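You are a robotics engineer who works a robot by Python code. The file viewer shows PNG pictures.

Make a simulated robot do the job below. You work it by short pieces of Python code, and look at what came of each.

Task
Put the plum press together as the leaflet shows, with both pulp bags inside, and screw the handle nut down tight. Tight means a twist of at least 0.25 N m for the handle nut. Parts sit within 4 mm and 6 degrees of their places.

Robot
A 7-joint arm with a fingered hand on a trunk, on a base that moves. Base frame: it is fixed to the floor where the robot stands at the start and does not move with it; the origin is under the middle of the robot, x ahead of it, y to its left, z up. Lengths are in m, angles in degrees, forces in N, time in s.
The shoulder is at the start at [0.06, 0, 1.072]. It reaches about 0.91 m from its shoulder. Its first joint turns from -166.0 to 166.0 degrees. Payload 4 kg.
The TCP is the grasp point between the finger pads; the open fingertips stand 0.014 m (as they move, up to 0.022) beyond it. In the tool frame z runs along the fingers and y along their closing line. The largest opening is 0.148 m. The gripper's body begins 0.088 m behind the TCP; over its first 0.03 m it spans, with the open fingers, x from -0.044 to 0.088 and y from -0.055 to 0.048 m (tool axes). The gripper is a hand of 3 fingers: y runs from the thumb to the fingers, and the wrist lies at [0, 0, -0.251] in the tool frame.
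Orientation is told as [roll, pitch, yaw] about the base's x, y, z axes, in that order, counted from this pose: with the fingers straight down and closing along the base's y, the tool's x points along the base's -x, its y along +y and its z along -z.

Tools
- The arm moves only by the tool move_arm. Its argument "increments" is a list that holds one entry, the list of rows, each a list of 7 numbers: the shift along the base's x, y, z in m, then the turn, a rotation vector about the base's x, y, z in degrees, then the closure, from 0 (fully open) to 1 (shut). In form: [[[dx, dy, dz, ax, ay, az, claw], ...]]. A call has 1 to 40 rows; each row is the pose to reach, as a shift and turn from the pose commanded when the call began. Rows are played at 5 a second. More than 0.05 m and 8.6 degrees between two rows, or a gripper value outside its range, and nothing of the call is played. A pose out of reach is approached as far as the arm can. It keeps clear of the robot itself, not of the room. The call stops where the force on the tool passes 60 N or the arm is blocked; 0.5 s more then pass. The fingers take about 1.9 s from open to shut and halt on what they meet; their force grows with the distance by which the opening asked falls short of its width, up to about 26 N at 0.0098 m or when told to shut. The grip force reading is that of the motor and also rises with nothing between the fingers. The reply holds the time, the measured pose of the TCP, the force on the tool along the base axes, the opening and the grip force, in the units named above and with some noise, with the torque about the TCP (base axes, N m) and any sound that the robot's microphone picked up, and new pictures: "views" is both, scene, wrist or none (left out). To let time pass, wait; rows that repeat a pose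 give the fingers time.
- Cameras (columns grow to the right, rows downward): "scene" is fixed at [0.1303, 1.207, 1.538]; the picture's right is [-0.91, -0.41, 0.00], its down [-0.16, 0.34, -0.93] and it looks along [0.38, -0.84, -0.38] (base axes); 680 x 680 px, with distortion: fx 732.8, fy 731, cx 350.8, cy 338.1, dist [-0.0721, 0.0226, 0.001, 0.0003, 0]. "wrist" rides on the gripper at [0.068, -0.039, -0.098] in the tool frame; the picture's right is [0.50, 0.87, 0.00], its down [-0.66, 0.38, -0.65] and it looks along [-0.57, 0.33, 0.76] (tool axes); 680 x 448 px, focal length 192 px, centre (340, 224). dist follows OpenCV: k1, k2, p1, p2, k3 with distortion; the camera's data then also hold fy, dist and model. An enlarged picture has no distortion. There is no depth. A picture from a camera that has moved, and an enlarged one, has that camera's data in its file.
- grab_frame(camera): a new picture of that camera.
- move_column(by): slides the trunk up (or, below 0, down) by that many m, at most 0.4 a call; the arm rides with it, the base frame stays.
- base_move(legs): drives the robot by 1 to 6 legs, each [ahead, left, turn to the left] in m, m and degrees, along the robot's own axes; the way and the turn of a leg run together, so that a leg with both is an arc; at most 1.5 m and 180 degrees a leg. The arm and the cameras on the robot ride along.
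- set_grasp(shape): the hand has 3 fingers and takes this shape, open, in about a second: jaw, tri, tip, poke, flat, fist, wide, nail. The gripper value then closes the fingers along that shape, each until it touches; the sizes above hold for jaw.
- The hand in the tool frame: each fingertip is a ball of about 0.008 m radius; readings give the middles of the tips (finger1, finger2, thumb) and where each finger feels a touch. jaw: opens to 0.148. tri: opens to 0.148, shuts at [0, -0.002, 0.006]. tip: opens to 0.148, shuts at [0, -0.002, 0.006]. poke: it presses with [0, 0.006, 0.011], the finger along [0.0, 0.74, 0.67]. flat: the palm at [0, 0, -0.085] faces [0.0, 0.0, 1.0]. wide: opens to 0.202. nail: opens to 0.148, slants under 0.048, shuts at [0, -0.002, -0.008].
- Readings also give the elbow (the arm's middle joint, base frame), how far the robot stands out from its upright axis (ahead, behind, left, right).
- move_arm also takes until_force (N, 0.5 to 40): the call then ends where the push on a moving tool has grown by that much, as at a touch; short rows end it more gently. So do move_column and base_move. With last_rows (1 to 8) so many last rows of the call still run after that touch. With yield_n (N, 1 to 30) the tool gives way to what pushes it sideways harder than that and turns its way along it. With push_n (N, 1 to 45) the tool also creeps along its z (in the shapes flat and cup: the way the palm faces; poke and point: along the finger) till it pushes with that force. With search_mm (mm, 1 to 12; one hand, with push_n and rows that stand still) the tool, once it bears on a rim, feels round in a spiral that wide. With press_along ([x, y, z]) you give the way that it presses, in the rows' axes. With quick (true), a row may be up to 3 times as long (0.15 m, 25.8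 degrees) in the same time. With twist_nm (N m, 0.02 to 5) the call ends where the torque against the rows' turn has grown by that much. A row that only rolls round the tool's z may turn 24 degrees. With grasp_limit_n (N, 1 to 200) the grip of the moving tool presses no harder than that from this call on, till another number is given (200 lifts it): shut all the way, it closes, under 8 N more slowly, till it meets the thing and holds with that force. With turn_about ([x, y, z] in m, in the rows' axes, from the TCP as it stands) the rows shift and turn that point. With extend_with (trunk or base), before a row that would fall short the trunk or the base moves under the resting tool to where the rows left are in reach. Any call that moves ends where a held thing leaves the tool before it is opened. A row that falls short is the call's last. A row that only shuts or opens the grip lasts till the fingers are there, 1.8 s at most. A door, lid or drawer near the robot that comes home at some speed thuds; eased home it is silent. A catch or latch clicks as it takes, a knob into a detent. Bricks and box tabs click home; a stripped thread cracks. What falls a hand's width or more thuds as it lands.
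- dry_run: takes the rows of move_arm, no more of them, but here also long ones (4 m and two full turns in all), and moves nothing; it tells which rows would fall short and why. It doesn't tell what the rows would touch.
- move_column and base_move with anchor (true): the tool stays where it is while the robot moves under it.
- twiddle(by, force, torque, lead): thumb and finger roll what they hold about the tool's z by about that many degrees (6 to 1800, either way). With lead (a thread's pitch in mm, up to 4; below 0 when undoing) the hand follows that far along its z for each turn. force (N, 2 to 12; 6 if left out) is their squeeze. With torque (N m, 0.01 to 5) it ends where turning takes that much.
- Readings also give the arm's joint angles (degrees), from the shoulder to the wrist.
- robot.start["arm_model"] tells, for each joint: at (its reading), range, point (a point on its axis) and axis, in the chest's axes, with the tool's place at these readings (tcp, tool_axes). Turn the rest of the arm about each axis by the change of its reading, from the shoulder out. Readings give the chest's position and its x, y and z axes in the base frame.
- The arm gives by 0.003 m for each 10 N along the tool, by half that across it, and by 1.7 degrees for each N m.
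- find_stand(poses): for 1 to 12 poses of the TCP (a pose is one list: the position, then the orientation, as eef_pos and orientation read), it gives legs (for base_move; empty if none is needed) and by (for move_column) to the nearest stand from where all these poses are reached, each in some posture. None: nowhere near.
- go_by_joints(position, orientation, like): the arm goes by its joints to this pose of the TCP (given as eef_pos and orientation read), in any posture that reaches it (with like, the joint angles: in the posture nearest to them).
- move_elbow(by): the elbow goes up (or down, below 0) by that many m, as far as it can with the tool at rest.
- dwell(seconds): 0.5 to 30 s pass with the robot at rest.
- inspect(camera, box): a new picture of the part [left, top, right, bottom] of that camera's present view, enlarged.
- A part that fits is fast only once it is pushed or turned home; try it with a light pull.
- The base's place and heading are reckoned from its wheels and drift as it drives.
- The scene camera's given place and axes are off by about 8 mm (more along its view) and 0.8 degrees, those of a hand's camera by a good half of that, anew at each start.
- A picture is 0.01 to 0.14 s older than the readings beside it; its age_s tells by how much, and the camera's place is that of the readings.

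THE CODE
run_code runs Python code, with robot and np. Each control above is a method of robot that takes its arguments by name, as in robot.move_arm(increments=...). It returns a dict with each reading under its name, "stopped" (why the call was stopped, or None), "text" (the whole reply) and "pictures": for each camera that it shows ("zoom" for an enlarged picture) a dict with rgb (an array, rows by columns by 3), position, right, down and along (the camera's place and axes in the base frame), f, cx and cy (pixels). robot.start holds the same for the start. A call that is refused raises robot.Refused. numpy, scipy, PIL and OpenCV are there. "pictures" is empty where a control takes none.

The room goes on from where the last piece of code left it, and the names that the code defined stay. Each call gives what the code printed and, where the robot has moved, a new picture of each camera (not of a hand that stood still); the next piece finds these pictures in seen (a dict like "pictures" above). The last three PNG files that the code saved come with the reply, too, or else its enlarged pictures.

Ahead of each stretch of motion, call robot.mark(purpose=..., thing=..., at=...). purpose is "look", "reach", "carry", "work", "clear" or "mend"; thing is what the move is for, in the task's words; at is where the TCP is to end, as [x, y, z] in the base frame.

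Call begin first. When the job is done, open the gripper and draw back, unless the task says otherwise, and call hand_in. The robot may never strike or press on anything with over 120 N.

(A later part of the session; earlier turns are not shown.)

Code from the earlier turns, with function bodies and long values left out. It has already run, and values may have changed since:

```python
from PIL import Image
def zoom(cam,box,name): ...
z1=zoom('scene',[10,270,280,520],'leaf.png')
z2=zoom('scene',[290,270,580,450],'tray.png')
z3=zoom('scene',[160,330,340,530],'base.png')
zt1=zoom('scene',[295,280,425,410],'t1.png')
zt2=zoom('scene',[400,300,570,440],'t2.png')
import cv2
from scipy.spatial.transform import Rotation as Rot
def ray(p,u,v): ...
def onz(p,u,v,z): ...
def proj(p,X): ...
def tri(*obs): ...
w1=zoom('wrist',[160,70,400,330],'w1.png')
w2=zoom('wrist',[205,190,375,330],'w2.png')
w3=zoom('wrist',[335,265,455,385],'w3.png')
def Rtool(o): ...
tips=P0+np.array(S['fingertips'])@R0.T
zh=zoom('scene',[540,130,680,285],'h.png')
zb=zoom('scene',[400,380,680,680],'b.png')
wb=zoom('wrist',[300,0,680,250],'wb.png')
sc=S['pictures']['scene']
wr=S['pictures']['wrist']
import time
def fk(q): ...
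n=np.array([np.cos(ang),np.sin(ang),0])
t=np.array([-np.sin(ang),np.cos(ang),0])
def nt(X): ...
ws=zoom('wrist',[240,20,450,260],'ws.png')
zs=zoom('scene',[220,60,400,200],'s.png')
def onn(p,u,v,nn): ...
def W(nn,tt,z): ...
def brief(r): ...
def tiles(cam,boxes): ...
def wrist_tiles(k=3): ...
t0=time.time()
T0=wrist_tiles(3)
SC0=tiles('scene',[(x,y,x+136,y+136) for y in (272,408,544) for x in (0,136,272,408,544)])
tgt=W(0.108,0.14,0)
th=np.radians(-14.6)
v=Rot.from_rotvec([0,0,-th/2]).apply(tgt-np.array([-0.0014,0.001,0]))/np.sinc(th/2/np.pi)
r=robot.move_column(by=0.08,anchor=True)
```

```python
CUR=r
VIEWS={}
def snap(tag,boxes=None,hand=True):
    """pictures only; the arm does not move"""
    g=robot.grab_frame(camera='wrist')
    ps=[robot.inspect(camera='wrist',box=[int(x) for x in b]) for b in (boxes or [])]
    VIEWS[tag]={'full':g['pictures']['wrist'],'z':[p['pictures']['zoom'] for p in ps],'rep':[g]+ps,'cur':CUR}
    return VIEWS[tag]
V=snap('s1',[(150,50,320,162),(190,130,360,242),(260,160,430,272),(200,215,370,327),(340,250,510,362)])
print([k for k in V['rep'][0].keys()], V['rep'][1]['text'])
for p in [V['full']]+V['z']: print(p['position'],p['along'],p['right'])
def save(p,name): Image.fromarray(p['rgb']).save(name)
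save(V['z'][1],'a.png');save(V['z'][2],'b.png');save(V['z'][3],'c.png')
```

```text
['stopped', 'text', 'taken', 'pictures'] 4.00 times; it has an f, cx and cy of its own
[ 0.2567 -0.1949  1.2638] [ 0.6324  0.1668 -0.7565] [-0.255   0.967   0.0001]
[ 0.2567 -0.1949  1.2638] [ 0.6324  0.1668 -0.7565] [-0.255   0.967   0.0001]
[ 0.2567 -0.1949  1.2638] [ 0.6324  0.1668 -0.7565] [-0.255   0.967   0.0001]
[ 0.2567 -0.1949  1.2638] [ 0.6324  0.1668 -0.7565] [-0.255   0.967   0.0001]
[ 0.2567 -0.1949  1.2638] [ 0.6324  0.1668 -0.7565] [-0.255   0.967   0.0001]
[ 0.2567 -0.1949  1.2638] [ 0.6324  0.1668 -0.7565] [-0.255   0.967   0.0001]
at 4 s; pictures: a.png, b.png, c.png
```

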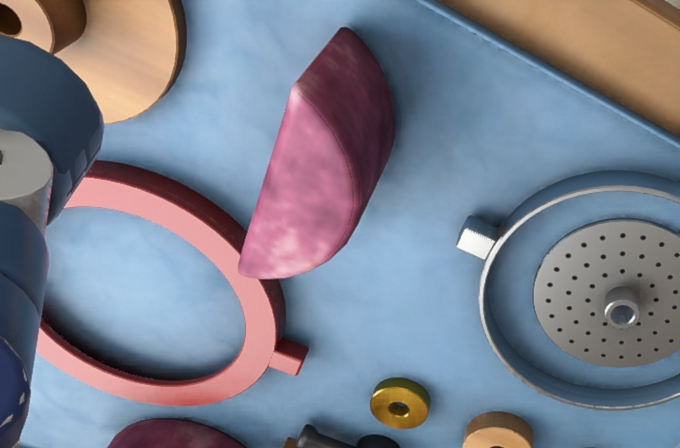

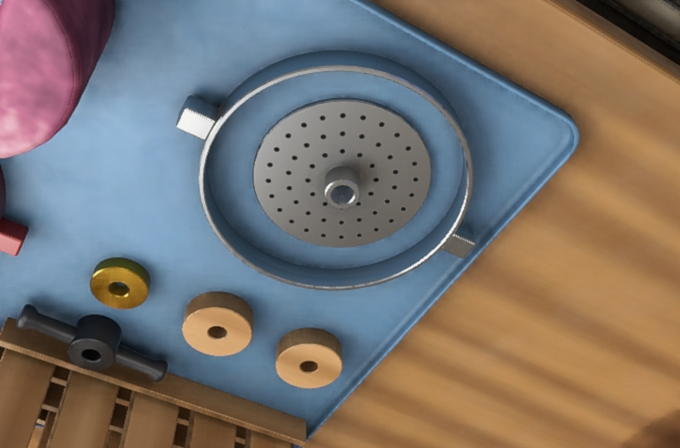

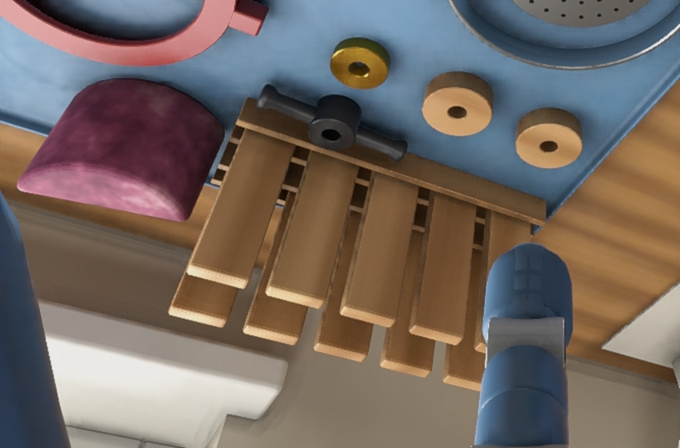

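```python
zh1=zoom('scene',[495,175,615,290],'a.png')
zst=zoom('scene',[395,340,508,453],'b.png')
zpb=zoom('scene',[183,405,325,525],'c.png')
zsp=robot.inspect(camera='scene',box=[195,342,310,465])['pictures']['zoom']
R1=Rtool(CUR['orientation']);P1=np.array(CUR['eef_pos'])
tips1=P1+np.array(CUR['fingertips'])@R1.T
print(proj(zh1,tips1)); print(zh1['f'],zst['f'],zpb['f'],zsp['f'])
```

```text
[[475.5704 538.7647]
 [ 83.7508 461.6507]
 [429.3761 424.2107]]
4053.6 4378.5 3477.3 4022.9
at 4 s; pictures: a.png, b.png, c.png
```

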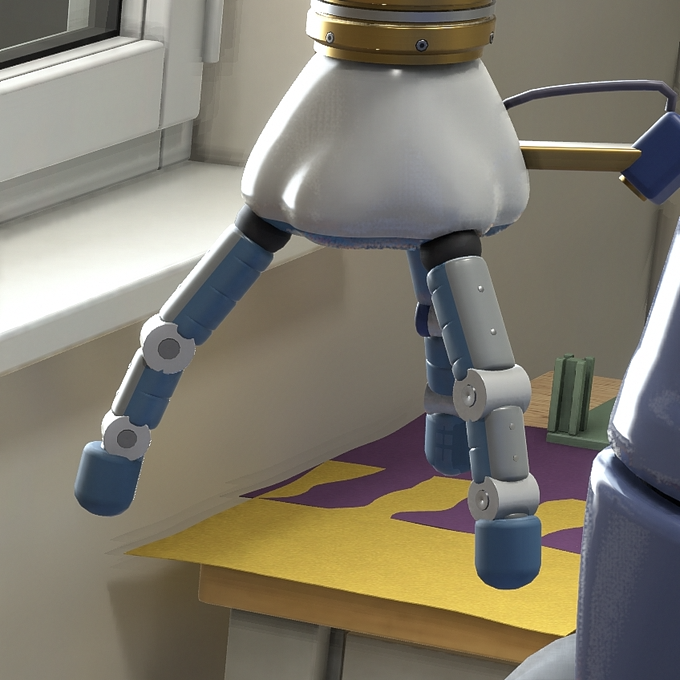

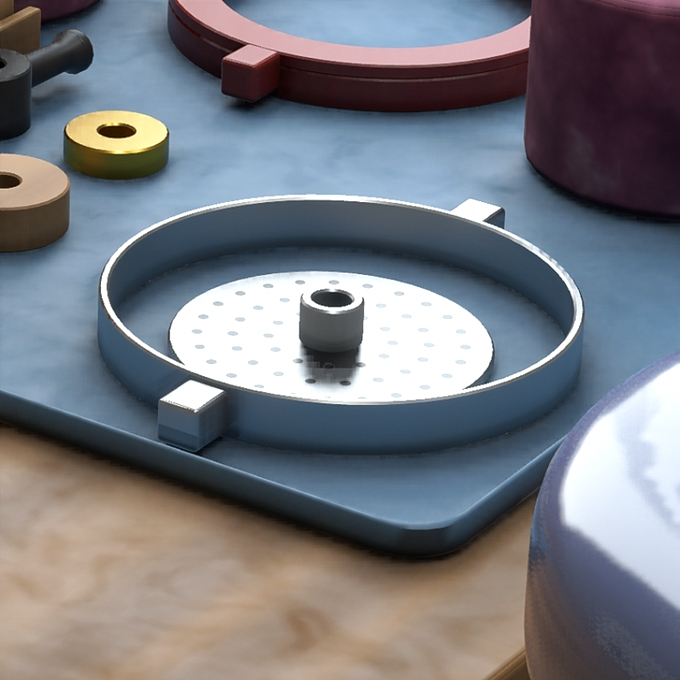

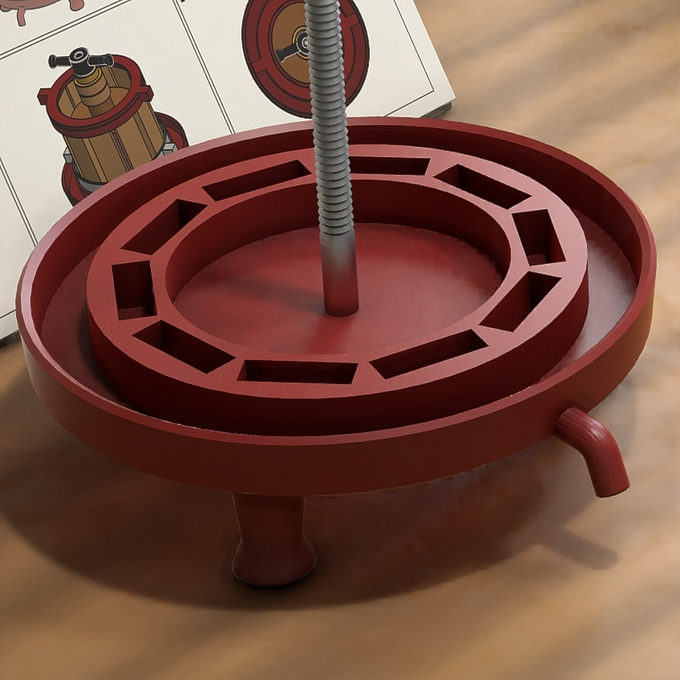

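```python
LT=tiles('scene',[(x,y,x+113,y+113) for (x,y) in [(15,320),(90,295),(150,272),(40,400),(115,380),(175,345)]])
# leaflet corners in z1
cs=np.array([(19,197),(525,44),(673,386),(214,631)],float)
def dirs(p,uv): return np.array([ray(p,u,v)[1] for u,v in uv])
D=dirs(z1,cs)
Wd,Hd=2100,1500
dst=np.array([(0,0),(Wd,0),(Wd,Hd),(0,Hd)],np.float32)
out=np.zeros((Hd,Wd,3),np.uint8); best=np.full((Hd,Wd),-1.)
for p in LT:
    src=proj(p,p['position']+D).astype(np.float32)
    H=cv2.getPerspectiveTransform(src,dst)
    im=cv2.warpPerspective(p['rgb'],H,(Wd,Hd),flags=cv2.INTER_CUBIC)
    yy,xx=np.mgrid[0:680,0:680]; wgt=np.minimum(np.minimum(xx,679-xx),np.minimum(yy,679-yy)).astype(np.float32)
    wm=cv2.warpPerspective(wgt,H,(Wd,Hd))
    m=(wm>best)&(wm>0); out[m]=im[m]; best[m]=wm[m]
Image.fromarray(out[150:1060,50:1070]).save('a.png')
Image.fromarray(out[150:1060,1040:2060]).save('b.png')
Image.fromarray(out[1000:1480,540:2060]).save('c.png')
LEAF=out
```

```text
at 4 s; pictures: a.png, b.png, c.png
```

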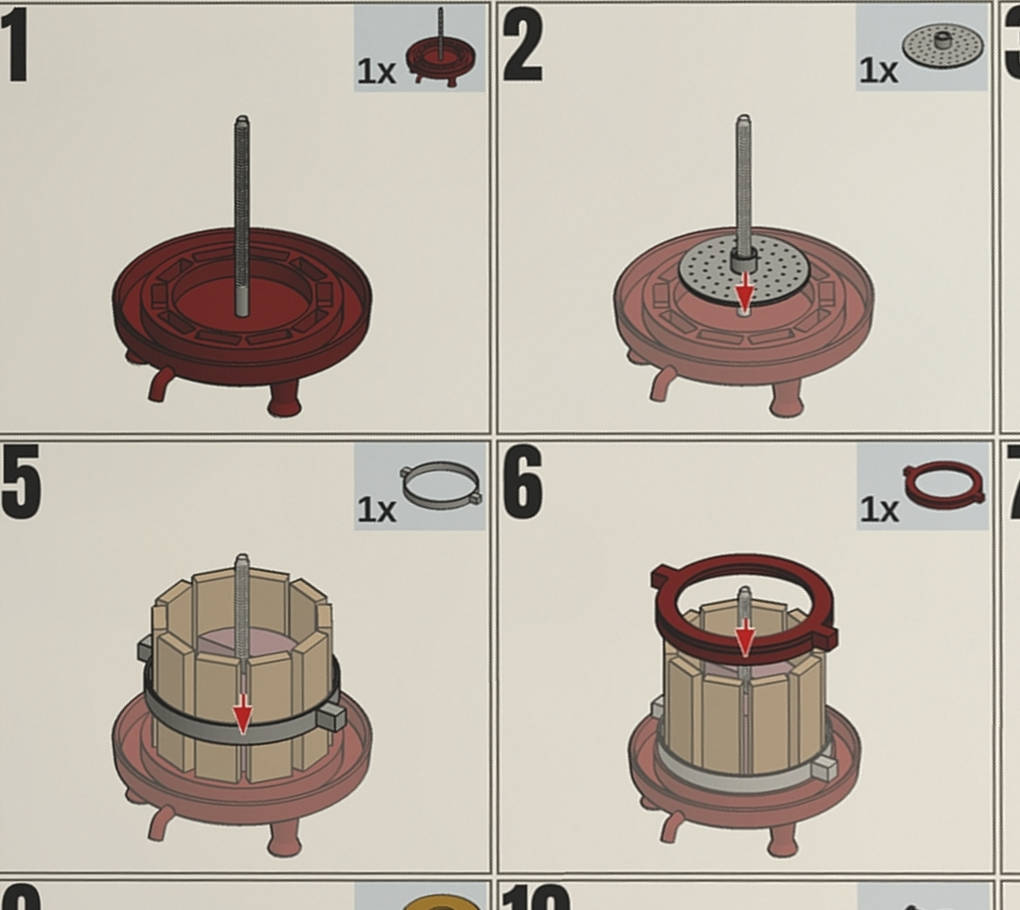

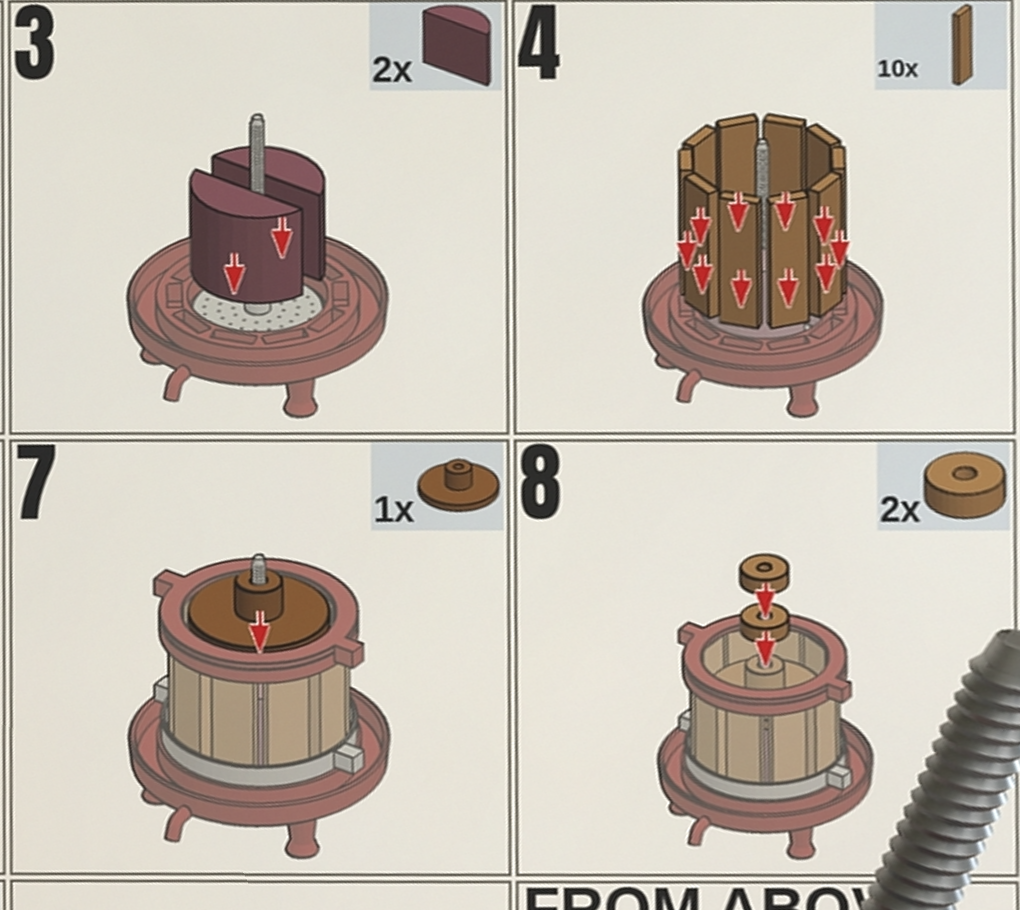

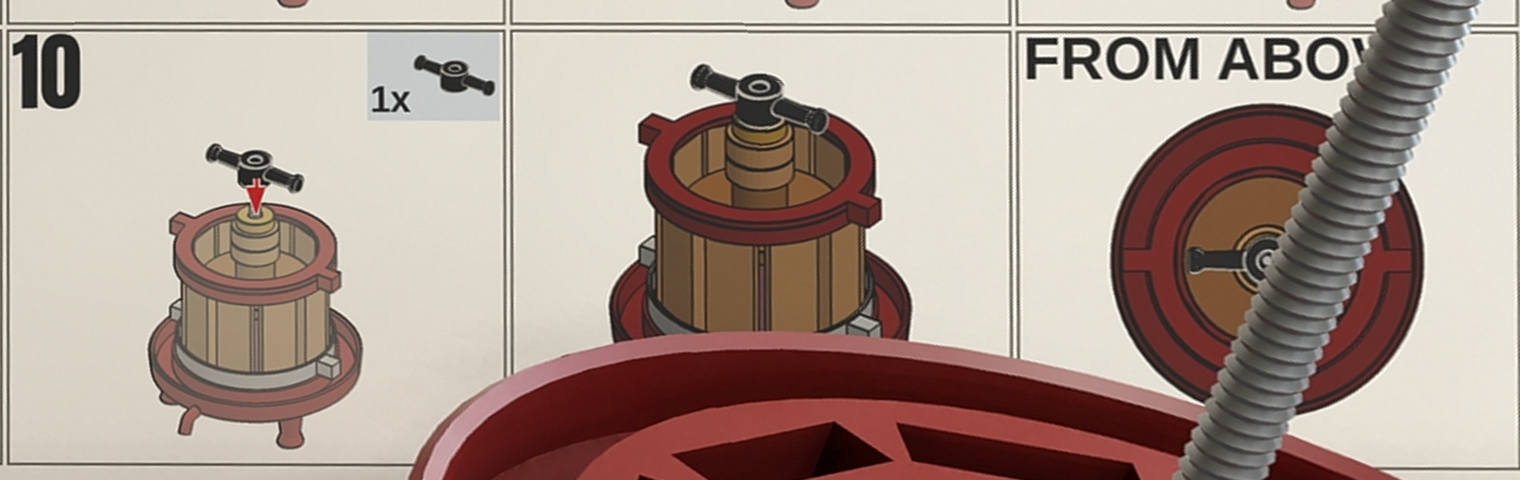

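```python
RB=np.diag([-1.,1,-1])
def Rof(yaw,tilt=(0,0)):
    return Rot.from_rotvec(np.radians([tilt[0],tilt[1],0])).as_matrix()@Rot.from_euler('z',yaw,degrees=True).as_matrix()@RB
def yawtilt(R,near=0):
    z=R[:,2]; ax=np.cross([0,0,-1.],z); s=np.linalg.norm(ax); a=np.arctan2(s,-z[2])
    rv=ax/s*a if s>1e-9 else np.zeros(3)
    M=Rot.from_rotvec(-rv).as_matrix()@R@RB
    y=np.degrees(np.arctan2(M[1,0],M[0,0])); y=y+360*np.round((near-y)/360)
    return y,np.degrees(rv[:2])
def lean(direction,deg):
    """tilt so that the wrist leans toward the compass direction (deg)"""
    d=np.radians(direction); return np.array([-np.sin(d),np.cos(d)])*deg
def claw_of(op): return float(np.clip(1-op/0.1478,0,1))
ST={'yaw':-15.2,'claw':0.0}
def state():
    R=Rtool(CUR['orientation']); y,tl=yawtilt(R,ST['yaw']); ST['yaw']=y
    return np.r_[CUR['eef_pos'],y,tl,ST['claw']]
def wp(p=None,yaw=None,tilt=None,claw=None,op=None,blend=0.03,v=None):
    return dict(p=p,yaw=yaw,tilt=tilt,claw=(claw_of(op) if op is not None else claw),blend=blend,v=v)
def plan(wps,v=0.045,w=8.0,acc=0.018,s0=None):
    s=state() if s0 is None else np.array(s0,float); K=[s];Bl=[0];Vs=[v]
    for q in wps:
        s=s.copy()
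        if q['p'] is not None: s[:3]=q['p']
        if q['yaw'] is not None: s[3]=q['yaw']
        if q['tilt'] is not None: s[4:6]=q['tilt']
        if q['claw'] is not None: s[6]=q['claw']
        K.append(s);Bl.append(q['blend']);Vs.append(q['v'] or v)
    K=np.array(K); D=[K[0]];VL=[Vs[1]]
    for i in range(1,len(K)):
        if i<len(K)-1 and Bl[i]>0:
            la=np.linalg.norm(K[i,:3]-K[i-1,:3])+1e-9; lb=np.linalg.norm(K[i+1,:3]-K[i,:3])+1e-9
            A=K[i]+(K[i-1]-K[i])*min(0.5 if i>1 else 0.9,Bl[i]/la); B=K[i]+(K[i+1]-K[i])*min(0.5 if i<len(K)-2 else 0.9,Bl[i]/lb)
            a0=D[-1]
            for u in np.linspace(0,1,61)[1:]: D.append(a0+(A-a0)*u);VL.append(Vs[i])
            for u in np.linspace(0,1,31)[1:]: D.append((1-u)**2*A+2*u*(1-u)*K[i]+u*u*B);VL.append(max(Vs[i],Vs[i+1]))
        else:
            a0=D[-1]
            for u in np.linspace(0,1,61)[1:]: D.append(a0+(K[i]-a0)*u);VL.append(Vs[i])
    D=np.array(D);VL=np.array(VL);d=np.diff(D,axis=0)
    ds=np.maximum.reduce([np.linalg.norm(d[:,:3],axis=1),np.linalg.norm(d[:,3:6],axis=1)*v/w,np.abs(d[:,6])*v/0.105])+1e-9
    sp=VL.copy();sp[0]=min(sp[0],acc*0.4);sp[-1]=min(sp[-1],acc*0.3)
    for i in range(1,len(sp)): sp[i]=min(sp[i],np.sqrt(sp[i-1]**2+2*acc*ds[i-1]))
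    for i in range(len(sp)-2,-1,-1): sp[i]=min(sp[i],np.sqrt(sp[i+1]**2+2*acc*ds[i]))
    T=np.r_[0,np.cumsum(2*ds/(sp[1:]+sp[:-1]))]; N=max(1,int(np.ceil(T[-1])))
    ts=np.linspace(0,T[-1],N+1)[1:]
    return np.stack([np.interp(ts,T,D[:,k]) for k in range(7)],1)
def rows_of(P,s0=None):
    s=state() if s0 is None else s0; R0_=Rof(s[3],s[4:6]); rows=[];prev=np.zeros(3)
    for q in P:
        rv=Rot.from_matrix(Rof(q[3],q[4:6])@R0_.T).as_rotvec(); a=np.linalg.norm(rv)
        if a>1e-6:
            rv=min([rv/a*(a+2*np.pi*k) for k in (-1,0,1)],key=lambda x:np.linalg.norm(x-prev))
        prev=rv
        rows.append([float(x) for x in np.r_[q[:3]-s[:3],np.degrees(rv),np.clip(q[6],0,1)]])
    return rows
HIST=[]
def show(r=None):
    r=r or CUR; y,tl=yawtilt(Rtool(r['orientation']),ST['yaw'])
    print('t',r['clock'],'p',r['eef_pos'],'nt',nt(np.array(r['eef_pos']))[:2],'yaw %.1f'%y,'tilt',np.round(tl,1),'F',r['wrist_force'],'T',r['torque'],'op',r['opening'],'gf',r['grip_force'],'q',r['joint angles'],'trunk',r['trunk travel left (down, up)'][1],'stopped:',r['stopped'])
    known=('clock','eef_pos','orientation','wrist_force','torque','opening','grip_force','shape','fingertips','joint angles','elbow','trunk travel','robot x','stands out','chest')
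    for l in r['text'].split('\n'):
        if not l.startswith(known): print('   >',l)
def run(P,**kw):
    global CUR
    while len(P):
        part,P=P[:40],P[40:]
        r=robot.move_arm(increments=[rows_of(part)],**kw); CUR=r; ST['yaw']=part[-1][3]; ST['claw']=part[-1][6]; HIST.append(r)
        if r['stopped']: break
    show(r); return r
def go(*wps,v=0.045,w=8.0,acc=0.018,**kw): return run(plan(wps,v,w,acc),**kw)
def dry(*wps,**kw):
    P=plan(wps,**kw); print(len(P),'rows'); 
    if len(P)>40: P=P[np.linspace(0,len(P)-1,40).astype(int)]
    print(robot.dry_run(increments=[rows_of(P)])['text'])
hub=onz(VIEWS['s1']['z'][2],342,193,0.873); print(hub,nt(hub))
w_=wp(np.r_[hub[:2],0.975],yaw=-70,tilt=(0,0),op=0.07)
dry(w_)
robot.mark(purpose='reach',thing='strainer plate',at=[float(hub[0]),float(hub[1]),0.873])
r=go(w_); print(r['fingertips'])
```

```text
[ 0.5293 -0.1087  0.873 ] [0.5396 0.0282 0.873 ]
9 rows
every row is in reach
fingertips at the last pose, as now bent (base frame): [[0.544, -0.028, 0.97], [0.593, -0.161, 0.97], [0.453, -0.137, 0.97]]
t 6.0 p [0.5305, -0.1075, 0.9758] nt [0.5405 0.0297] yaw -70.0 tilt [0.1 0.5] F [0.5, -1.5, 0.2] T [0.02, -0.01, 0.01] op 0.0699 gf 0.0 q [-2.4, 21.8, -21.5, 120.5, 12.0, 40.1, -62.2] trunk 0.003 stopped: None
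   > joints allow a turn about the tool's z of: [280.0, -180.0]
[[0.0368, 0.0207, 0.0058], [-0.0366, 0.0205, 0.0059], [-0.0003, -0.0432, 0.0057]]
at 6 s; pictures: scene, wrist
```

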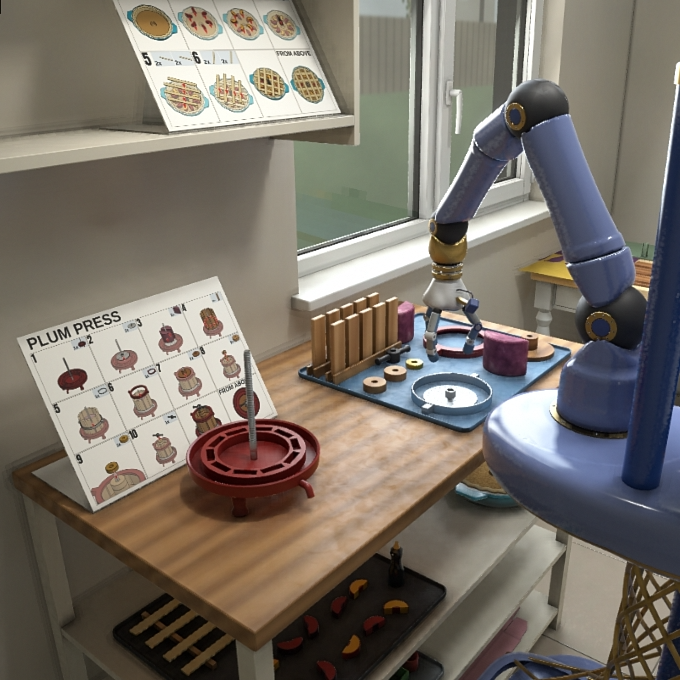

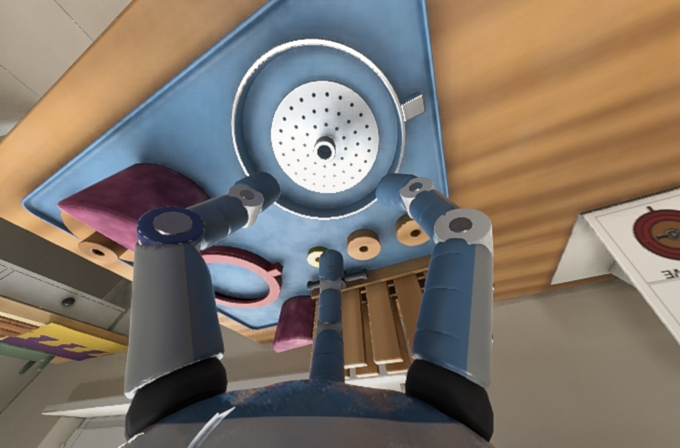

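```python
V=snap('s2',[(215,30,435,175),(250,110,420,222),(280,190,450,302),(290,265,460,377),(190,235,360,347),(50,150,230,268)])
zh2=zoom('scene',[395,265,508,378],'a.png'); VIEWS['s2']['scene']=zh2
save(V['z'][1],'b.png');save(V['z'][2],'c.png')
def tipsW(r): return np.array(r['eef_pos'])+np.array(r['fingertips'])@Rtool(r['orientation']).T
print(proj(zh2,tipsW(CUR)),proj(V['z'][1],tipsW(CUR)),proj(V['z'][2],tipsW(CUR)))
```

```text
[[201.7953 511.9214]
 [197.5015 429.7597]
 [390.2491 473.3068]] [[608.7527 299.9973]
 [363.9841 573.1602]
 [122.2935 300.7143]] [[488.7527 -20.0027]
 [243.9841 253.1602]
 [  2.2935 -19.2857]]
at 6 s; pictures: a.png, b.png, c.png
```

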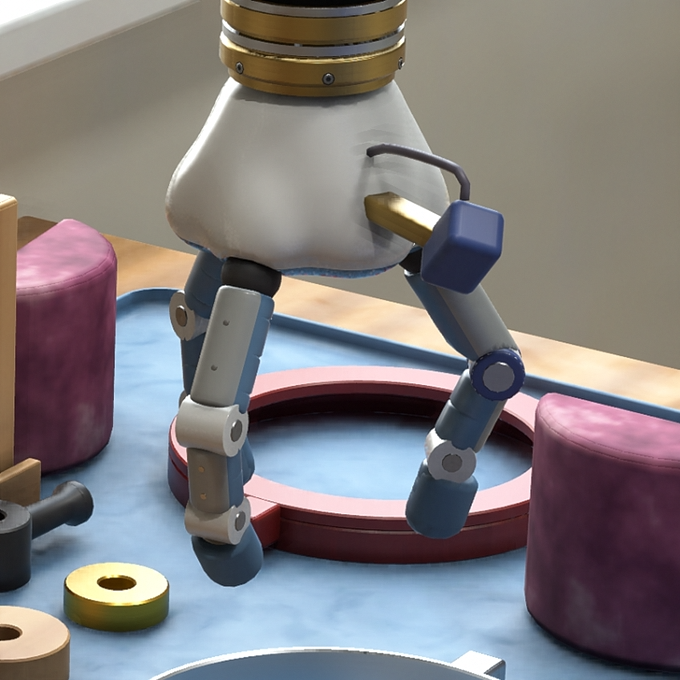

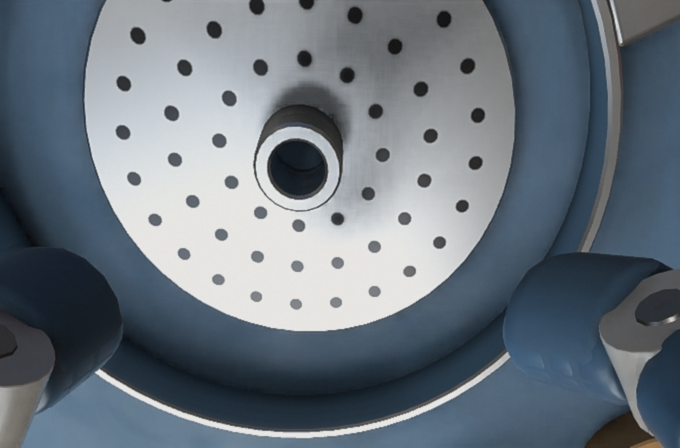

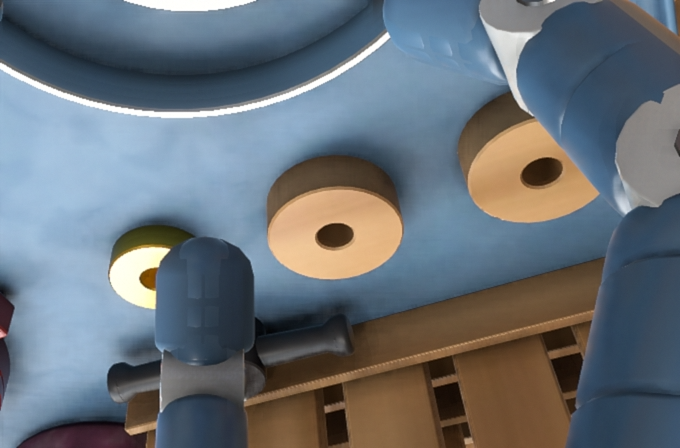

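```python
from scipy.optimize import least_squares
from scipy.ndimage import map_coordinates, gaussian_filter
PAR={};PRI={}
def par(name,val,sig=None,mean=None):
    PAR[name]=np.atleast_1d(np.array(val,float))
    if sig is not None: PRI[name]=(np.array(PAR[name] if mean is None else mean,float).copy(),np.broadcast_to(np.array(sig,float),PAR[name].shape).copy())
par('scene',np.zeros(6),[.01]*3+[np.radians(.8)]*3); par('wrist',np.zeros(6),[.005]*3+[np.radians(.5)]*3)
par('old',np.zeros(3),[.004,.004,np.radians(.4)])
def tag(ps,view):
    for p in ps: p['view']=view
    if view!='scene' and 'v_'+view not in PAR: par('v_'+view,np.zeros(6),[.0003]*3+[np.radians(.05)]*3)
def oldT(Pm): 
    d=Pm['old']; return Rot.from_rotvec([0,0,d[2]]).as_matrix(),np.array([d[0],d[1],0])
def cor(p,Pm=None,cache=None):
    Pm=Pm or PAR; v=p['view']
    if cache is not None and v in cache: pos,Rc=cache[v]
    else:
        Rc=np.stack([p['right'],p['down'],p['along']],1); U,_,Vt=np.linalg.svd(Rc); Rc=U@Vt; pos=np.array(p['position'],float)
        d=Pm['scene'] if v=='scene' else Pm['wrist']
        pos=pos+Rc@d[:3]; Rc=Rc@Rot.from_rotvec(d[3:]).as_matrix()
        if v!='scene':
            e=Pm.get('v_'+v,np.zeros(6)); pos=pos+e[:3]; Rc=Rot.from_rotvec(e[3:]).as_matrix()@Rc
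            if v=='s0': Ro,to=oldT(Pm); pos=Ro@pos+to; Rc=Ro@Rc
        if cache is not None: cache[v]=(pos,Rc)
    q=dict(p); q['position']=pos;q['right'],q['down'],q['along']=Rc.T; return q
tag([sc,z1,z2,z3,zt1,zt2,zh,zh1,zh2,zst,zpb,zsp,zb,zs]+SC0+LT,'scene'); tag([wr,w1,w2,w3,ws,wb]+T0,'s0')
for k in ('s1','s2'): tag([VIEWS[k]['full']]+VIEWS[k]['z'],k)
s1=VIEWS['s1']['z']; s2=VIEWS['s2']['z']
POBS=[]  # (pic, uv, function of params -> 3D point, sigma px)
def pt(name,*obs,sig=2.0):
    if name not in PAR: par(name,tri(*[(cor(p),u,v) for p,u,v in obs])[0])
    for p,u,v in obs: POBS.append((p,np.array([[u,v]],float),(lambda Pm,name=name:Pm[name][None,:3]),sig,name))
def known(p,uv,X,sig_m=0.0015,old=False):
    X=np.array(X,float); dep=(X-p['position'])@p['along']
    fn=(lambda Pm:(oldT(Pm)[0]@X+oldT(Pm)[1])[None]) if old else (lambda Pm:X[None])
    POBS.append((p,np.array([uv],float),fn,sig_m*p['f']/dep,'tip'))
pt('washer',(zt1,623,428),(w2,279,173),(s1[2],119,290))
pt('blockA',(zt1,524,470),(w2,345,215),(s1[2],217,332),(s2[2],334,236))
pt('blockB',(zt1,417,531),(w2,406,248),(s1[2],309,366),(s2[2],541,173))
pt('nut',(zt1,512,369),(w2,245,216),(s1[2],92,355))
pt('hub',(zst,332,298),(w2,461,143),(s1[2],342,193),(s2[1],297,168))
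pt('spfoot',(zpb,341,309),(w3,358,172),sig=3)
pt('sfl',(zt1,223,224),(w2,344,395),sig=3)
pt('sfr',(zt1,505,100),(w2,141,322),(s1[3],217,276),sig=3)
pt('sbr',(zt1,406,77),(w2,113,346),(s1[3],196,317),sig=3)
pt('sbl',(zt1,120,196),(w2,310,416),sig=3)
for uv,X in zip([(467,603),(121,568),(323,519)],tips): known(zh,uv,X,old=True)
for uv,X in zip([(508,562),(104,491),(452,450)],tips1): known(zh1,uv,X)
tw=tipsW(CUR)
known(zh2,(235,562),tw[0]);known(zh2,(434,513),tw[2]);known(s2[1],(557,303),tw[0]);known(s2[1],(67,300),tw[2]);known(s2[2],(205,285),tw[1])
EOBS=[]  # (pic, uv array, curve function (params, s array) -> 3D, s array, sigma, name)
def resid(Pm,pobs,eobs,names,split=False):
    cache={};out=[]
    for p,uv,fn,sig,nm in pobs: out.append(((proj(cor(p,Pm,cache),fn(Pm))-uv)/sig).ravel())
    for p,uv,fn,ss,sig,nm in eobs:
        q=cor(p,Pm,cache); a=proj(q,fn(Pm,ss)); b=proj(q,fn(Pm,ss+1e-3)); d=b-a; d/=np.linalg.norm(d,axis=1)[:,None]
        out.append(((uv-a)[:,0]*-d[:,1]+(uv-a)[:,1]*d[:,0])/sig)
    if split: return out
    out=[np.concatenate(out)]; r=out[0]; out[0]=np.sign(r)*np.sqrt(4*np.log1p(r*r/4))
    for k in names:
        if k in PRI: out.append((Pm[k]-PRI[k][0])/PRI[k][1])
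    return np.concatenate(out)
def solve(names=None,pobs=None,eobs=None,verbose=True,nfev=30):
    names=list(names or PAR.keys()); pobs=POBS if pobs is None else pobs; eobs=EOBS if eobs is None else eobs
    ix=np.cumsum([0]+[len(PAR[k]) for k in names])
    def unp(x):
        Pm=dict(PAR)
        for i,k in enumerate(names): Pm[k]=x[ix[i]:ix[i+1]]
        return Pm
    x0=np.concatenate([PAR[k] for k in names])
    s=least_squares(lambda x:resid(unp(x),pobs,eobs,names),x0,x_scale=1e-3,max_nfev=nfev)
    PAR.update({k:v.copy() for k,v in unp(s.x).items()})
    sd=np.sqrt(np.abs(np.diag(np.linalg.pinv(s.jac.T@s.jac))))
    SD={k:sd[ix[i]:ix[i+1]] for i,k in enumerate(names)}
    if verbose:
        print('cost',round(2*s.cost,1),'n',len(s.fun))
        for k in names:
            if not k.startswith('v_') or verbose==2: print(' ',k,PAR[k],'+-',SD[k])
    return SD
_=solve()
for o,rr in zip(POBS,resid(PAR,POBS,[],[],True)): print(o[4],o[0]['view'],np.round(rr*o[3],1),end='; ')
```

```text
cost 25.0 n 115
  scene [-0.0049 -0.001   0.0069  0.0114 -0.0035  0.0174] +- [0.0071 0.0068 0.0049 0.0045 0.0048 0.0033]
  wrist [ 0.0078 -0.0003 -0.0004  0.0061 -0.0016  0.0025] +- [0.0011 0.0013 0.0018 0.0034 0.004  0.0052]
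  old [ 0.0021 -0.     -0.0026] +- [0.0013 0.0025 0.0039]
  washer [ 0.636  -0.2301  0.8788] +- [0.0017 0.002  0.0022]
  blockA [ 0.654  -0.1588  0.8851] +- [0.0016 0.0017 0.0021]
  blockB [ 0.6728 -0.0872  0.885 ] +- [0.0016 0.0015 0.002 ]
  nut [ 0.6916 -0.2417  0.8931] +- [0.002  0.0022 0.0023]
  hub [ 0.5145 -0.1064  0.8862] +- [0.0009 0.0012 0.0016]
  spfoot [0.7195 0.3207 0.913 ] +- [0.0033 0.0035 0.0033]
  sfl [ 0.7608 -0.0974  1.0012] +- [0.0025 0.0033 0.0023]
  sfr [ 0.7122 -0.2853  1.0014] +- [0.0024 0.0025 0.0023]
  sbr [ 0.7653 -0.2997  1.0013] +- [0.0027 0.0028 0.0024]
  sbl [ 0.8144 -0.1117  1.0017] +- [0.0028 0.0035 0.0025]
washer scene [-0.2 -0.2]; washer s0 [-0.1  0.5]; washer s1 [ 0.1 -0.7]; blockA scene [0.8 0.9]; blockA s0 [0.1 0.1]; blockA s1 [-0.2 -0.2]; blockA s2 [0.5 0.9]; blockB scene [0.4 0.3]; blockB s0 [-0.1  0.2]; blockB s1 [-0.7 -0.1]; blockB s2 [0.4 0.1]; nut scene [0.1 0.2]; nut s0 [0.1 0.1]; nut s1 [-0.2  0.2]; hub scene [-0.8 -0.2]; hub s0 [0.  0.9]; hub s1 [-0.9 -0.2]; hub s2 [-0.4 -0.6]; spfoot scene [-0.1 -0.2]; spfoot s0 [ 0.2 -0.5]; sfl scene [0.2 0.6]; sfl s0 [-0.5  1.2]; sfr scene [-0.1 -0.7]; sfr s0 [-0.1 -2.5]; sfr s1 [0.6 0.9]; sbr scene [-0.1 -0.7]; sbr s0 [-0.7 -1.7]; sbr s1 [1.  0.4]; sbl scene [-0.2 -0.5]; sbl s0 [ 0.4 -1. ]; tip scene [-2.8 -0.8]; tip scene [2.9 1.3]; tip scene [ 0.4 -1.4]; tip scene [-3.2  1.3]; tip scene [3.9 1.9]; tip scene [ 1.9 -0.9]; tip scene [ 1.  -5.3]; tip scene [-9.6  1.6]; tip s2 [-0.3  3.9]; tip s2 [5.7 8.9]; tip s2 [  2.2 -25.9];
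at 6 s; pictures: none, as the robot has not moved
```

```python
def circ(cn,zn):
    return lambda Pm,s: np.stack([Pm[cn][0]+Pm[zn][1]*np.cos(s),Pm[cn][1]+Pm[zn][1]*np.sin(s),np.full_like(s,Pm[zn][0])],1)
def smooth(p):
    if '_g' not in p: p['_g']=gaussian_filter(np.sqrt(p['rgb'].astype(np.float32))*16,(0.9,0.9,0))
    return p['_g']
def find_edges(p,fn,ss,k=6,minG=2.5,pol=0):
    q=cor(p); a=proj(q,fn(PAR,ss)); d=proj(q,fn(PAR,ss+1e-3))-a; d/=np.linalg.norm(d,axis=1)[:,None]; nr=np.stack([-d[:,1],d[:,0]],1)
    H,Wd=p['rgb'].shape[:2]; ok=(a[:,0]>k+2)&(a[:,0]<Wd-k-3)&(a[:,1]>k+2)&(a[:,1]<H-k-3)&((fn(PAR,ss)-q['position'])@q['along']>0.02)
    a,d,nr,ss=a[ok],d[ok],nr[ok],ss[ok]
    if not len(a): return a,ss
    o=np.arange(-k-1,k+1.01,0.25); g=smooth(p); prof=0
    for tt in (-1.5,0,1.5):
        X=a[:,None,:]+nr[:,None,:]*o[None,:,None]+d[:,None,:]*tt
        prof=prof+np.stack([map_coordinates(g[:,:,c],[X[...,1]-0.0,X[...,0]-0.0],order=1,mode='nearest') for c in range(3)],-1)/3
    G=(prof[:,4:]-prof[:,:-4]); oo=o[2:-2]
    G=np.linalg.norm(G,axis=-1)/np.sqrt(3) if pol==0 else np.maximum(0,pol*G.mean(-1))
    Gw=G*np.exp(-0.5*(oo/(0.8*k))**2); i=Gw.argmax(1); res=[];sk=[]
    for j in range(len(a)):
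        m=i[j]
        while 0<m<len(oo)-1 and G[j,m+1]>G[j,m]: m+=1
        while 0<m<len(oo)-1 and G[j,m-1]>G[j,m]: m-=1
        if m<2 or m>len(oo)-3 or G[j,m]<minG: continue
        ww=np.maximum(0,G[j,max(0,m-4):m+5]-0.6*G[j,m]); off=(ww*oo[max(0,m-4):m+5]).sum()/ww.sum()
        res.append(a[j]+nr[j]*off); sk.append(ss[j])
    return np.array(res).reshape(-1,2),np.array(sk)
ESPEC=[]
def arc(a0=0,a1=360,N=40): return np.radians(np.linspace(a0,a1,N,endpoint=(a1-a0)<360))
def edges(spec,k=6,sig=1.5):
    out=[]
    for p,fn,ss,nm,*rest in spec:
        uv,sk=find_edges(p,fn,ss,k,pol=(rest[0] if rest else 0))
        if len(sk)>=3: out.append((p,uv,fn,sk,sig,nm))
    return out
def overlay(p,curves=(),eobs=(),name=None,pts=(),scale=1):
    im=np.ascontiguousarray(cv2.resize(p['rgb'],None,fx=scale,fy=scale,interpolation=cv2.INTER_CUBIC)); q=cor(p)
    for c in curves:
        X=c if isinstance(c,np.ndarray) else c(PAR,np.radians(np.arange(0,361,3.)))
        if ((X-q['position'])@q['along']).min()<0.01: continue
        uv=(proj(q,X)+0.5)*scale-0.5; cv2.polylines(im,[np.round(np.clip(uv,-3e4,3e4)*16).astype(np.int32)],False,(0,255,0),1,cv2.LINE_AA,4)
    for e in eobs:
        if e[0] is p:
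            for u,v in (e[1]+0.5)*scale-0.5: cv2.circle(im,(int(u*16),int(v*16)),20,(255,255,0),-1,cv2.LINE_AA,4)
    for X in pts:
        u,v=(proj(q,X)[0]+0.5)*scale-0.5; cv2.drawMarker(im,(int(round(u)),int(round(v))),(255,0,255),cv2.MARKER_CROSS,10,1)
    if name: Image.fromarray(im).save(name)
    return im
def fitc(p,uvs,z):
    X=np.array([onz(cor(p),u,v,z)[:2] for u,v in uvs]); A=np.c_[2*X,np.ones(len(X))]; s=np.linalg.lstsq(A,(X**2).sum(1),rcond=None)[0]
    return s[:2],np.sqrt(s[2]+s[:2]@s[:2])
for z in (0.869,0.872): print('disc',z,fitc(s2[1],[(84,100),(514,110),(310,331),(170,272),(450,268)],z),fitc(zst,[(169,335),(493,350),(310,271),(400,283),(220,287)],z))
print('hub',fitc(s2[1],[(254,168),(341,166),(297,125),(298,211)],0.886),fitc(s2[1],[(267,168),(327,168),(297,139),(297,198)],0.886))
for z in (0.882,0.886): print('hoop',z,fitc(zst,[(99,290),(584,310),(320,195),(370,406),(200,209),(520,376)],z),fitc(s1[2],[(199,170),(473,180),(335,66),(340,290),(240,256)],z))
for z in (0.93,0.935): print('ring out',z,fitc(zpb,[(87,295),(588,250),(370,144),(310,398),(150,367),(520,345),(200,175)],z),'in',fitc(zpb,[(165,280),(511,255),(370,180),(320,355),(220,335),(450,325)],z))
print('rim',fitc(zpb,[(17,320),(657,265),(370,117),(300,445),(130,418),(550,392)],0.93))
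save(zsp,'a.png')
```

```text
disc 0.869 (array([ 0.5146, -0.1064]), np.float64(0.054889087837088374)) (array([ 0.5151, -0.1083]), np.float64(0.05495088556715113))
disc 0.872 (array([ 0.514 , -0.1056]), np.float64(0.05408741686313452)) (array([ 0.5134, -0.1024]), np.float64(0.054703834262078664))
hub (array([ 0.5151, -0.1066]), np.float64(0.010540014988634896)) (array([ 0.5149, -0.1066]), np.float64(0.007247407901046988))
hoop 0.882 (array([ 0.5152, -0.1183]), np.float64(0.08283562928418377)) (array([ 0.5163, -0.1088]), np.float64(0.0826320288573365))
hoop 0.886 (array([ 0.5129, -0.1102]), np.float64(0.0823292069873532)) (array([ 0.5136, -0.1096]), np.float64(0.08176655181470244))
ring out 0.93 (array([0.72  , 0.3182]), np.float64(0.08563058888747925)) in (array([0.7196, 0.3186]), np.float64(0.058697125958031164))
ring out 0.935 (array([0.7152, 0.3255]), np.float64(0.08492439340696575)) in (array([0.7148, 0.3259]), np.float64(0.05821305075068641))
rim (array([0.7173, 0.3208]), np.float64(0.1094068681227466))
at 6 s; pictures: a.png
```

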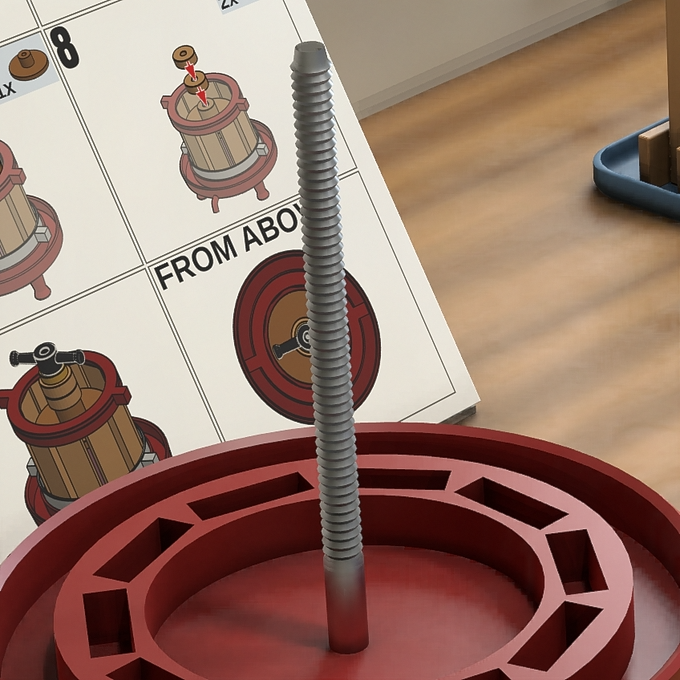

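```python
par('c_str',[0.5147,-0.1064]);par('str_disc',[0.8695,0.0548]);par('str_hub',[0.886,0.0106]);par('str_hole',[0.886,0.0072])
par('c_hoop',[0.5133,-0.110]);par('hoop_o',[0.886,0.082]);par('hoop_i',[0.886,0.079])
par('c_pr',[0.7186,0.3203]);par('pr_ro',[0.9315,0.0854]);par('pr_ri',[0.9315,0.0585]);par('pr_rim',[0.931,0.109])
par('sp_z',[0.913,1.10])
POBS.append((zsp,np.array([[310.,46]]),lambda Pm:np.r_[Pm['c_pr'],Pm['sp_z'][1]][None],1.5,'sptop'))
POBS[:]=[o for o in POBS if o[4]!='spfoot']; del PAR['spfoot']
for p,uv in ((zpb,(341,308)),(w3,(358,172)),(zsp,(348.5,644))): POBS.append((p,np.array([uv],float),lambda Pm:np.r_[Pm['c_pr'],Pm['sp_z'][0]][None],2.5,'spfoot'))
ESPEC=[(s2[0],circ('c_str','str_disc'),arc(),'disc'),(s1[2],circ('c_str','str_disc'),arc(),'disc'),(w2,circ('c_str','str_disc'),arc(),'disc'),(zst,circ('c_str','str_disc'),arc(-170,30,20),'disc'),
 (s2[1],circ('c_str','str_hole'),arc(N=16),'hole'),(s1[2],circ('c_str','str_hole'),arc(N=10),'hole'),(zst,circ('c_str','str_hole'),arc(N=10),'hole'),
 (zpb,circ('c_pr','pr_ro'),arc(),'ro'),(zpb,circ('c_pr','pr_ri'),arc(),'ri'),(w3,circ('c_pr','pr_ri'),arc(N=20),'ri')]
for k in (5,3):
    EOBS=edges(ESPEC,k); SD=solve(verbose=(k==3))
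a=overlay(zpb,[circ('c_pr','pr_rim')],EOBS,'a.png'); b=overlay(s2[0],[circ('c_hoop','hoop_o')],EOBS); c=overlay(w3,[circ('c_pr','pr_ro')],EOBS)
Image.fromarray(np.vstack([b,c])).save('b.png'); _=overlay(zst,[circ('c_hoop','hoop_o')],EOBS,'c.png')
```

```text
cost 66.6 n 374
  scene [-0.0086  0.0019  0.0046  0.0111 -0.0014  0.0098] +- [0.0062 0.0026 0.0041 0.0017 0.0041 0.002 ]
  wrist [ 0.0074 -0.002   0.0012  0.0082 -0.0017  0.0007] +- [0.001  0.0009 0.0011 0.0019 0.0027 0.0035]
  old [ 0.0032  0.0017 -0.0044] +- [0.001  0.0019 0.0034]
  washer [ 0.6358 -0.2306  0.8759] +- [0.0013 0.0014 0.0015]
  blockA [ 0.6538 -0.1592  0.8817] +- [0.0013 0.0012 0.0015]
  blockB [ 0.6727 -0.0874  0.8814] +- [0.0013 0.0012 0.0015]
  nut [ 0.6917 -0.2421  0.8899] +- [0.0015 0.0015 0.0016]
  hub [ 0.5137 -0.1066  0.8838] +- [0.0008 0.0009 0.0013]
  sfl [ 0.7618 -0.0972  0.9974] +- [0.0021 0.0029 0.0019]
  sfr [ 0.7132 -0.2856  0.9982] +- [0.002  0.0019 0.0017]
  sbr [ 0.7664 -0.3001  0.9979] +- [0.0022 0.0021 0.0018]
  sbl [ 0.8156 -0.1114  0.9976] +- [0.0023 0.0031 0.0019]
  c_str [ 0.5139 -0.1066] +- [0.0007 0.0008]
  str_disc [0.8682 0.0549] +- [0.001  0.0002]
  str_hub [125.1298 100.4779] +- [0. 0.]
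  str_hole [0.8841 0.0073] +- [0.001  0.0001]
  c_hoop [-153.9416  -96.6477] +- [0. 0.]
  hoop_o [ 222.5528 -239.0574] +- [0. 0.]
  hoop_i [-137.3518  222.4641] +- [0. 0.]
  c_pr [0.7197 0.3205] +- [0.0023 0.0021]
  pr_ro [0.9256 0.0856] +- [0.0016 0.0003]
  pr_ri [0.9256 0.0591] +- [0.0016 0.0002]
  pr_rim [  34.3328 -182.7013] +- [0. 0.]
  sp_z [0.9077 1.1014] +- [0.0018 0.0013]
at 6 s; pictures: a.png, b.png, c.png
```

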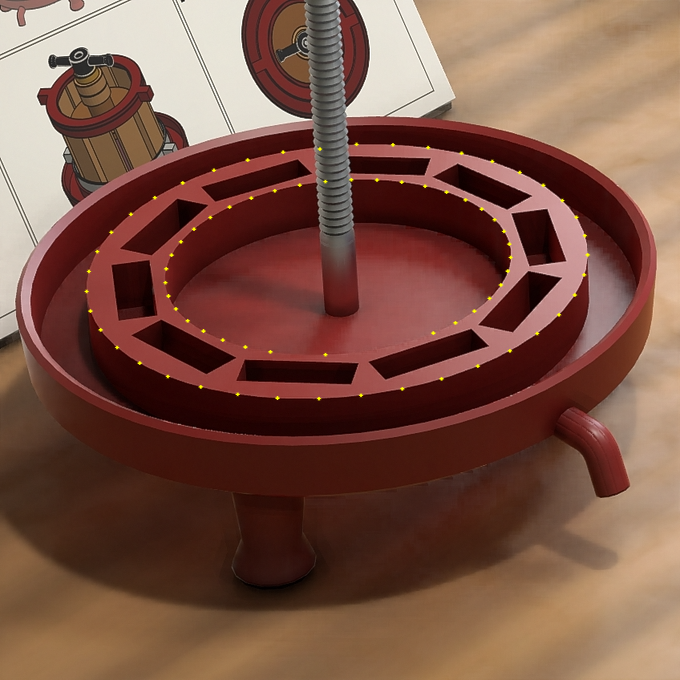

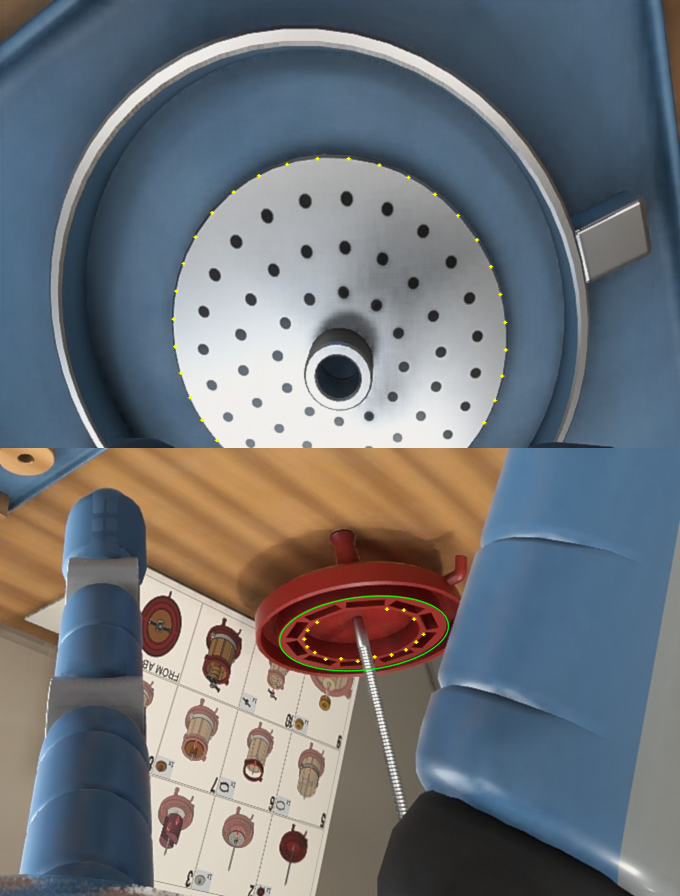

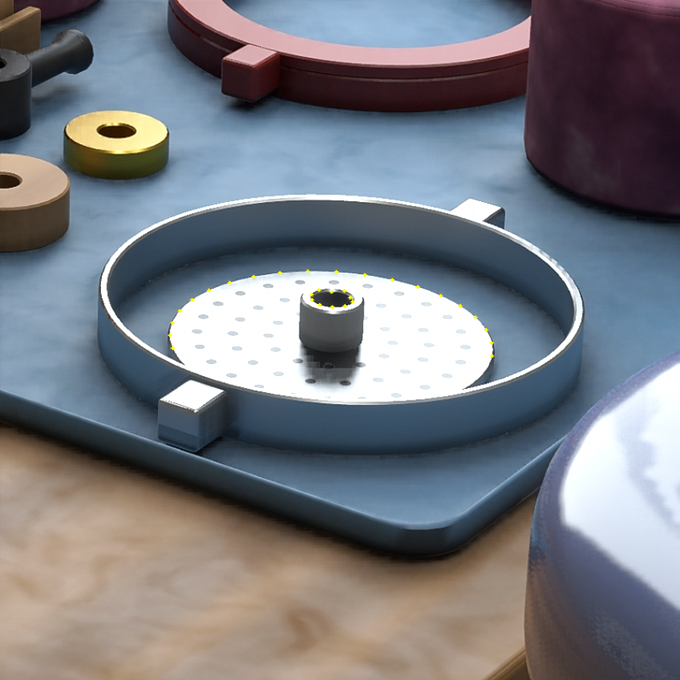

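```python
_par=par
def par(name,val,sig=0.03,mean=None): _par(name,val,sig,mean)
par('str_hub',[0.884,0.0106]);par('c_hoop',[0.5133,-0.110]);par('hoop_o',[0.884,0.082]);par('hoop_i',[0.884,0.079]);par('pr_rim',[0.9256,0.11])
for k in PAR:
    if k not in PRI: par(k,PAR[k])
h=PAR['c_str'].copy()
robot.mark(purpose='reach',thing='strainer plate',at=[float(h[0]),float(h[1]),0.883])
r=go(wp(np.r_[h,0.93],tilt=(0,0),op=0.04),wp(np.r_[h,0.890],op=0.034))
r=go(wp(np.r_[h,0.877],tilt=(0,0)),v=0.002,until_force=2.0)
print(r['fingertips'])
V=snap('s3',[(235,110,435,242),(200,60,470,238)])
zh3=zoom('scene',[395,315,508,428],'a.png'); VIEWS['s3']['scene']=zh3; save(V['z'][0],'b.png')
```

```text
t 7.6 p [0.5133, -0.1073, 0.8885] nt [0.5238 0.0256] yaw -69.8 tilt [-0.2 -0.3] F [0.3, 0.4, 0.9] T [-0.01, 0.04, 0.0] op 0.0336 gf 0.0 q [4.8, 31.8, -14.7, 125.7, 19.0, 24.2, -70.0] trunk 0.003 stopped: None
   > joints allow a turn about the tool's z of: [280.0, -180.0]
t 9.2 p [0.5144, -0.1066, 0.8841] nt [0.5247 0.0265] yaw -69.8 tilt [-0.2 -0.4] F [-0.7, -0.2, 0.6] T [0.0, 0.0, -0.01] op 0.0343 gf 0.1 q [5.2, 32.7, -14.0, 125.5, 19.4, 23.4, -70.2] trunk 0.003 stopped: stopped in row 6: the force on the tool changed by as much as was asked; the commanded pose now lies on the row's line, as far along as the tool got
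   > touch: [-, [-0.0205, 0.0101, 0.0153], -]
   > joints allow a turn about the tool's z of: [280.0, -180.0]
   > stopped in row 6: the force on the tool changed by as much as was asked; the commanded pose now lies on the row's line, as far along as the tool got
[[0.0222, 0.0113, 0.006], [-0.0213, 0.012, 0.0057], [0.0004, -0.0242, 0.0064]]
at 9 s; pictures: scene, wrist, a.png, b.png
```

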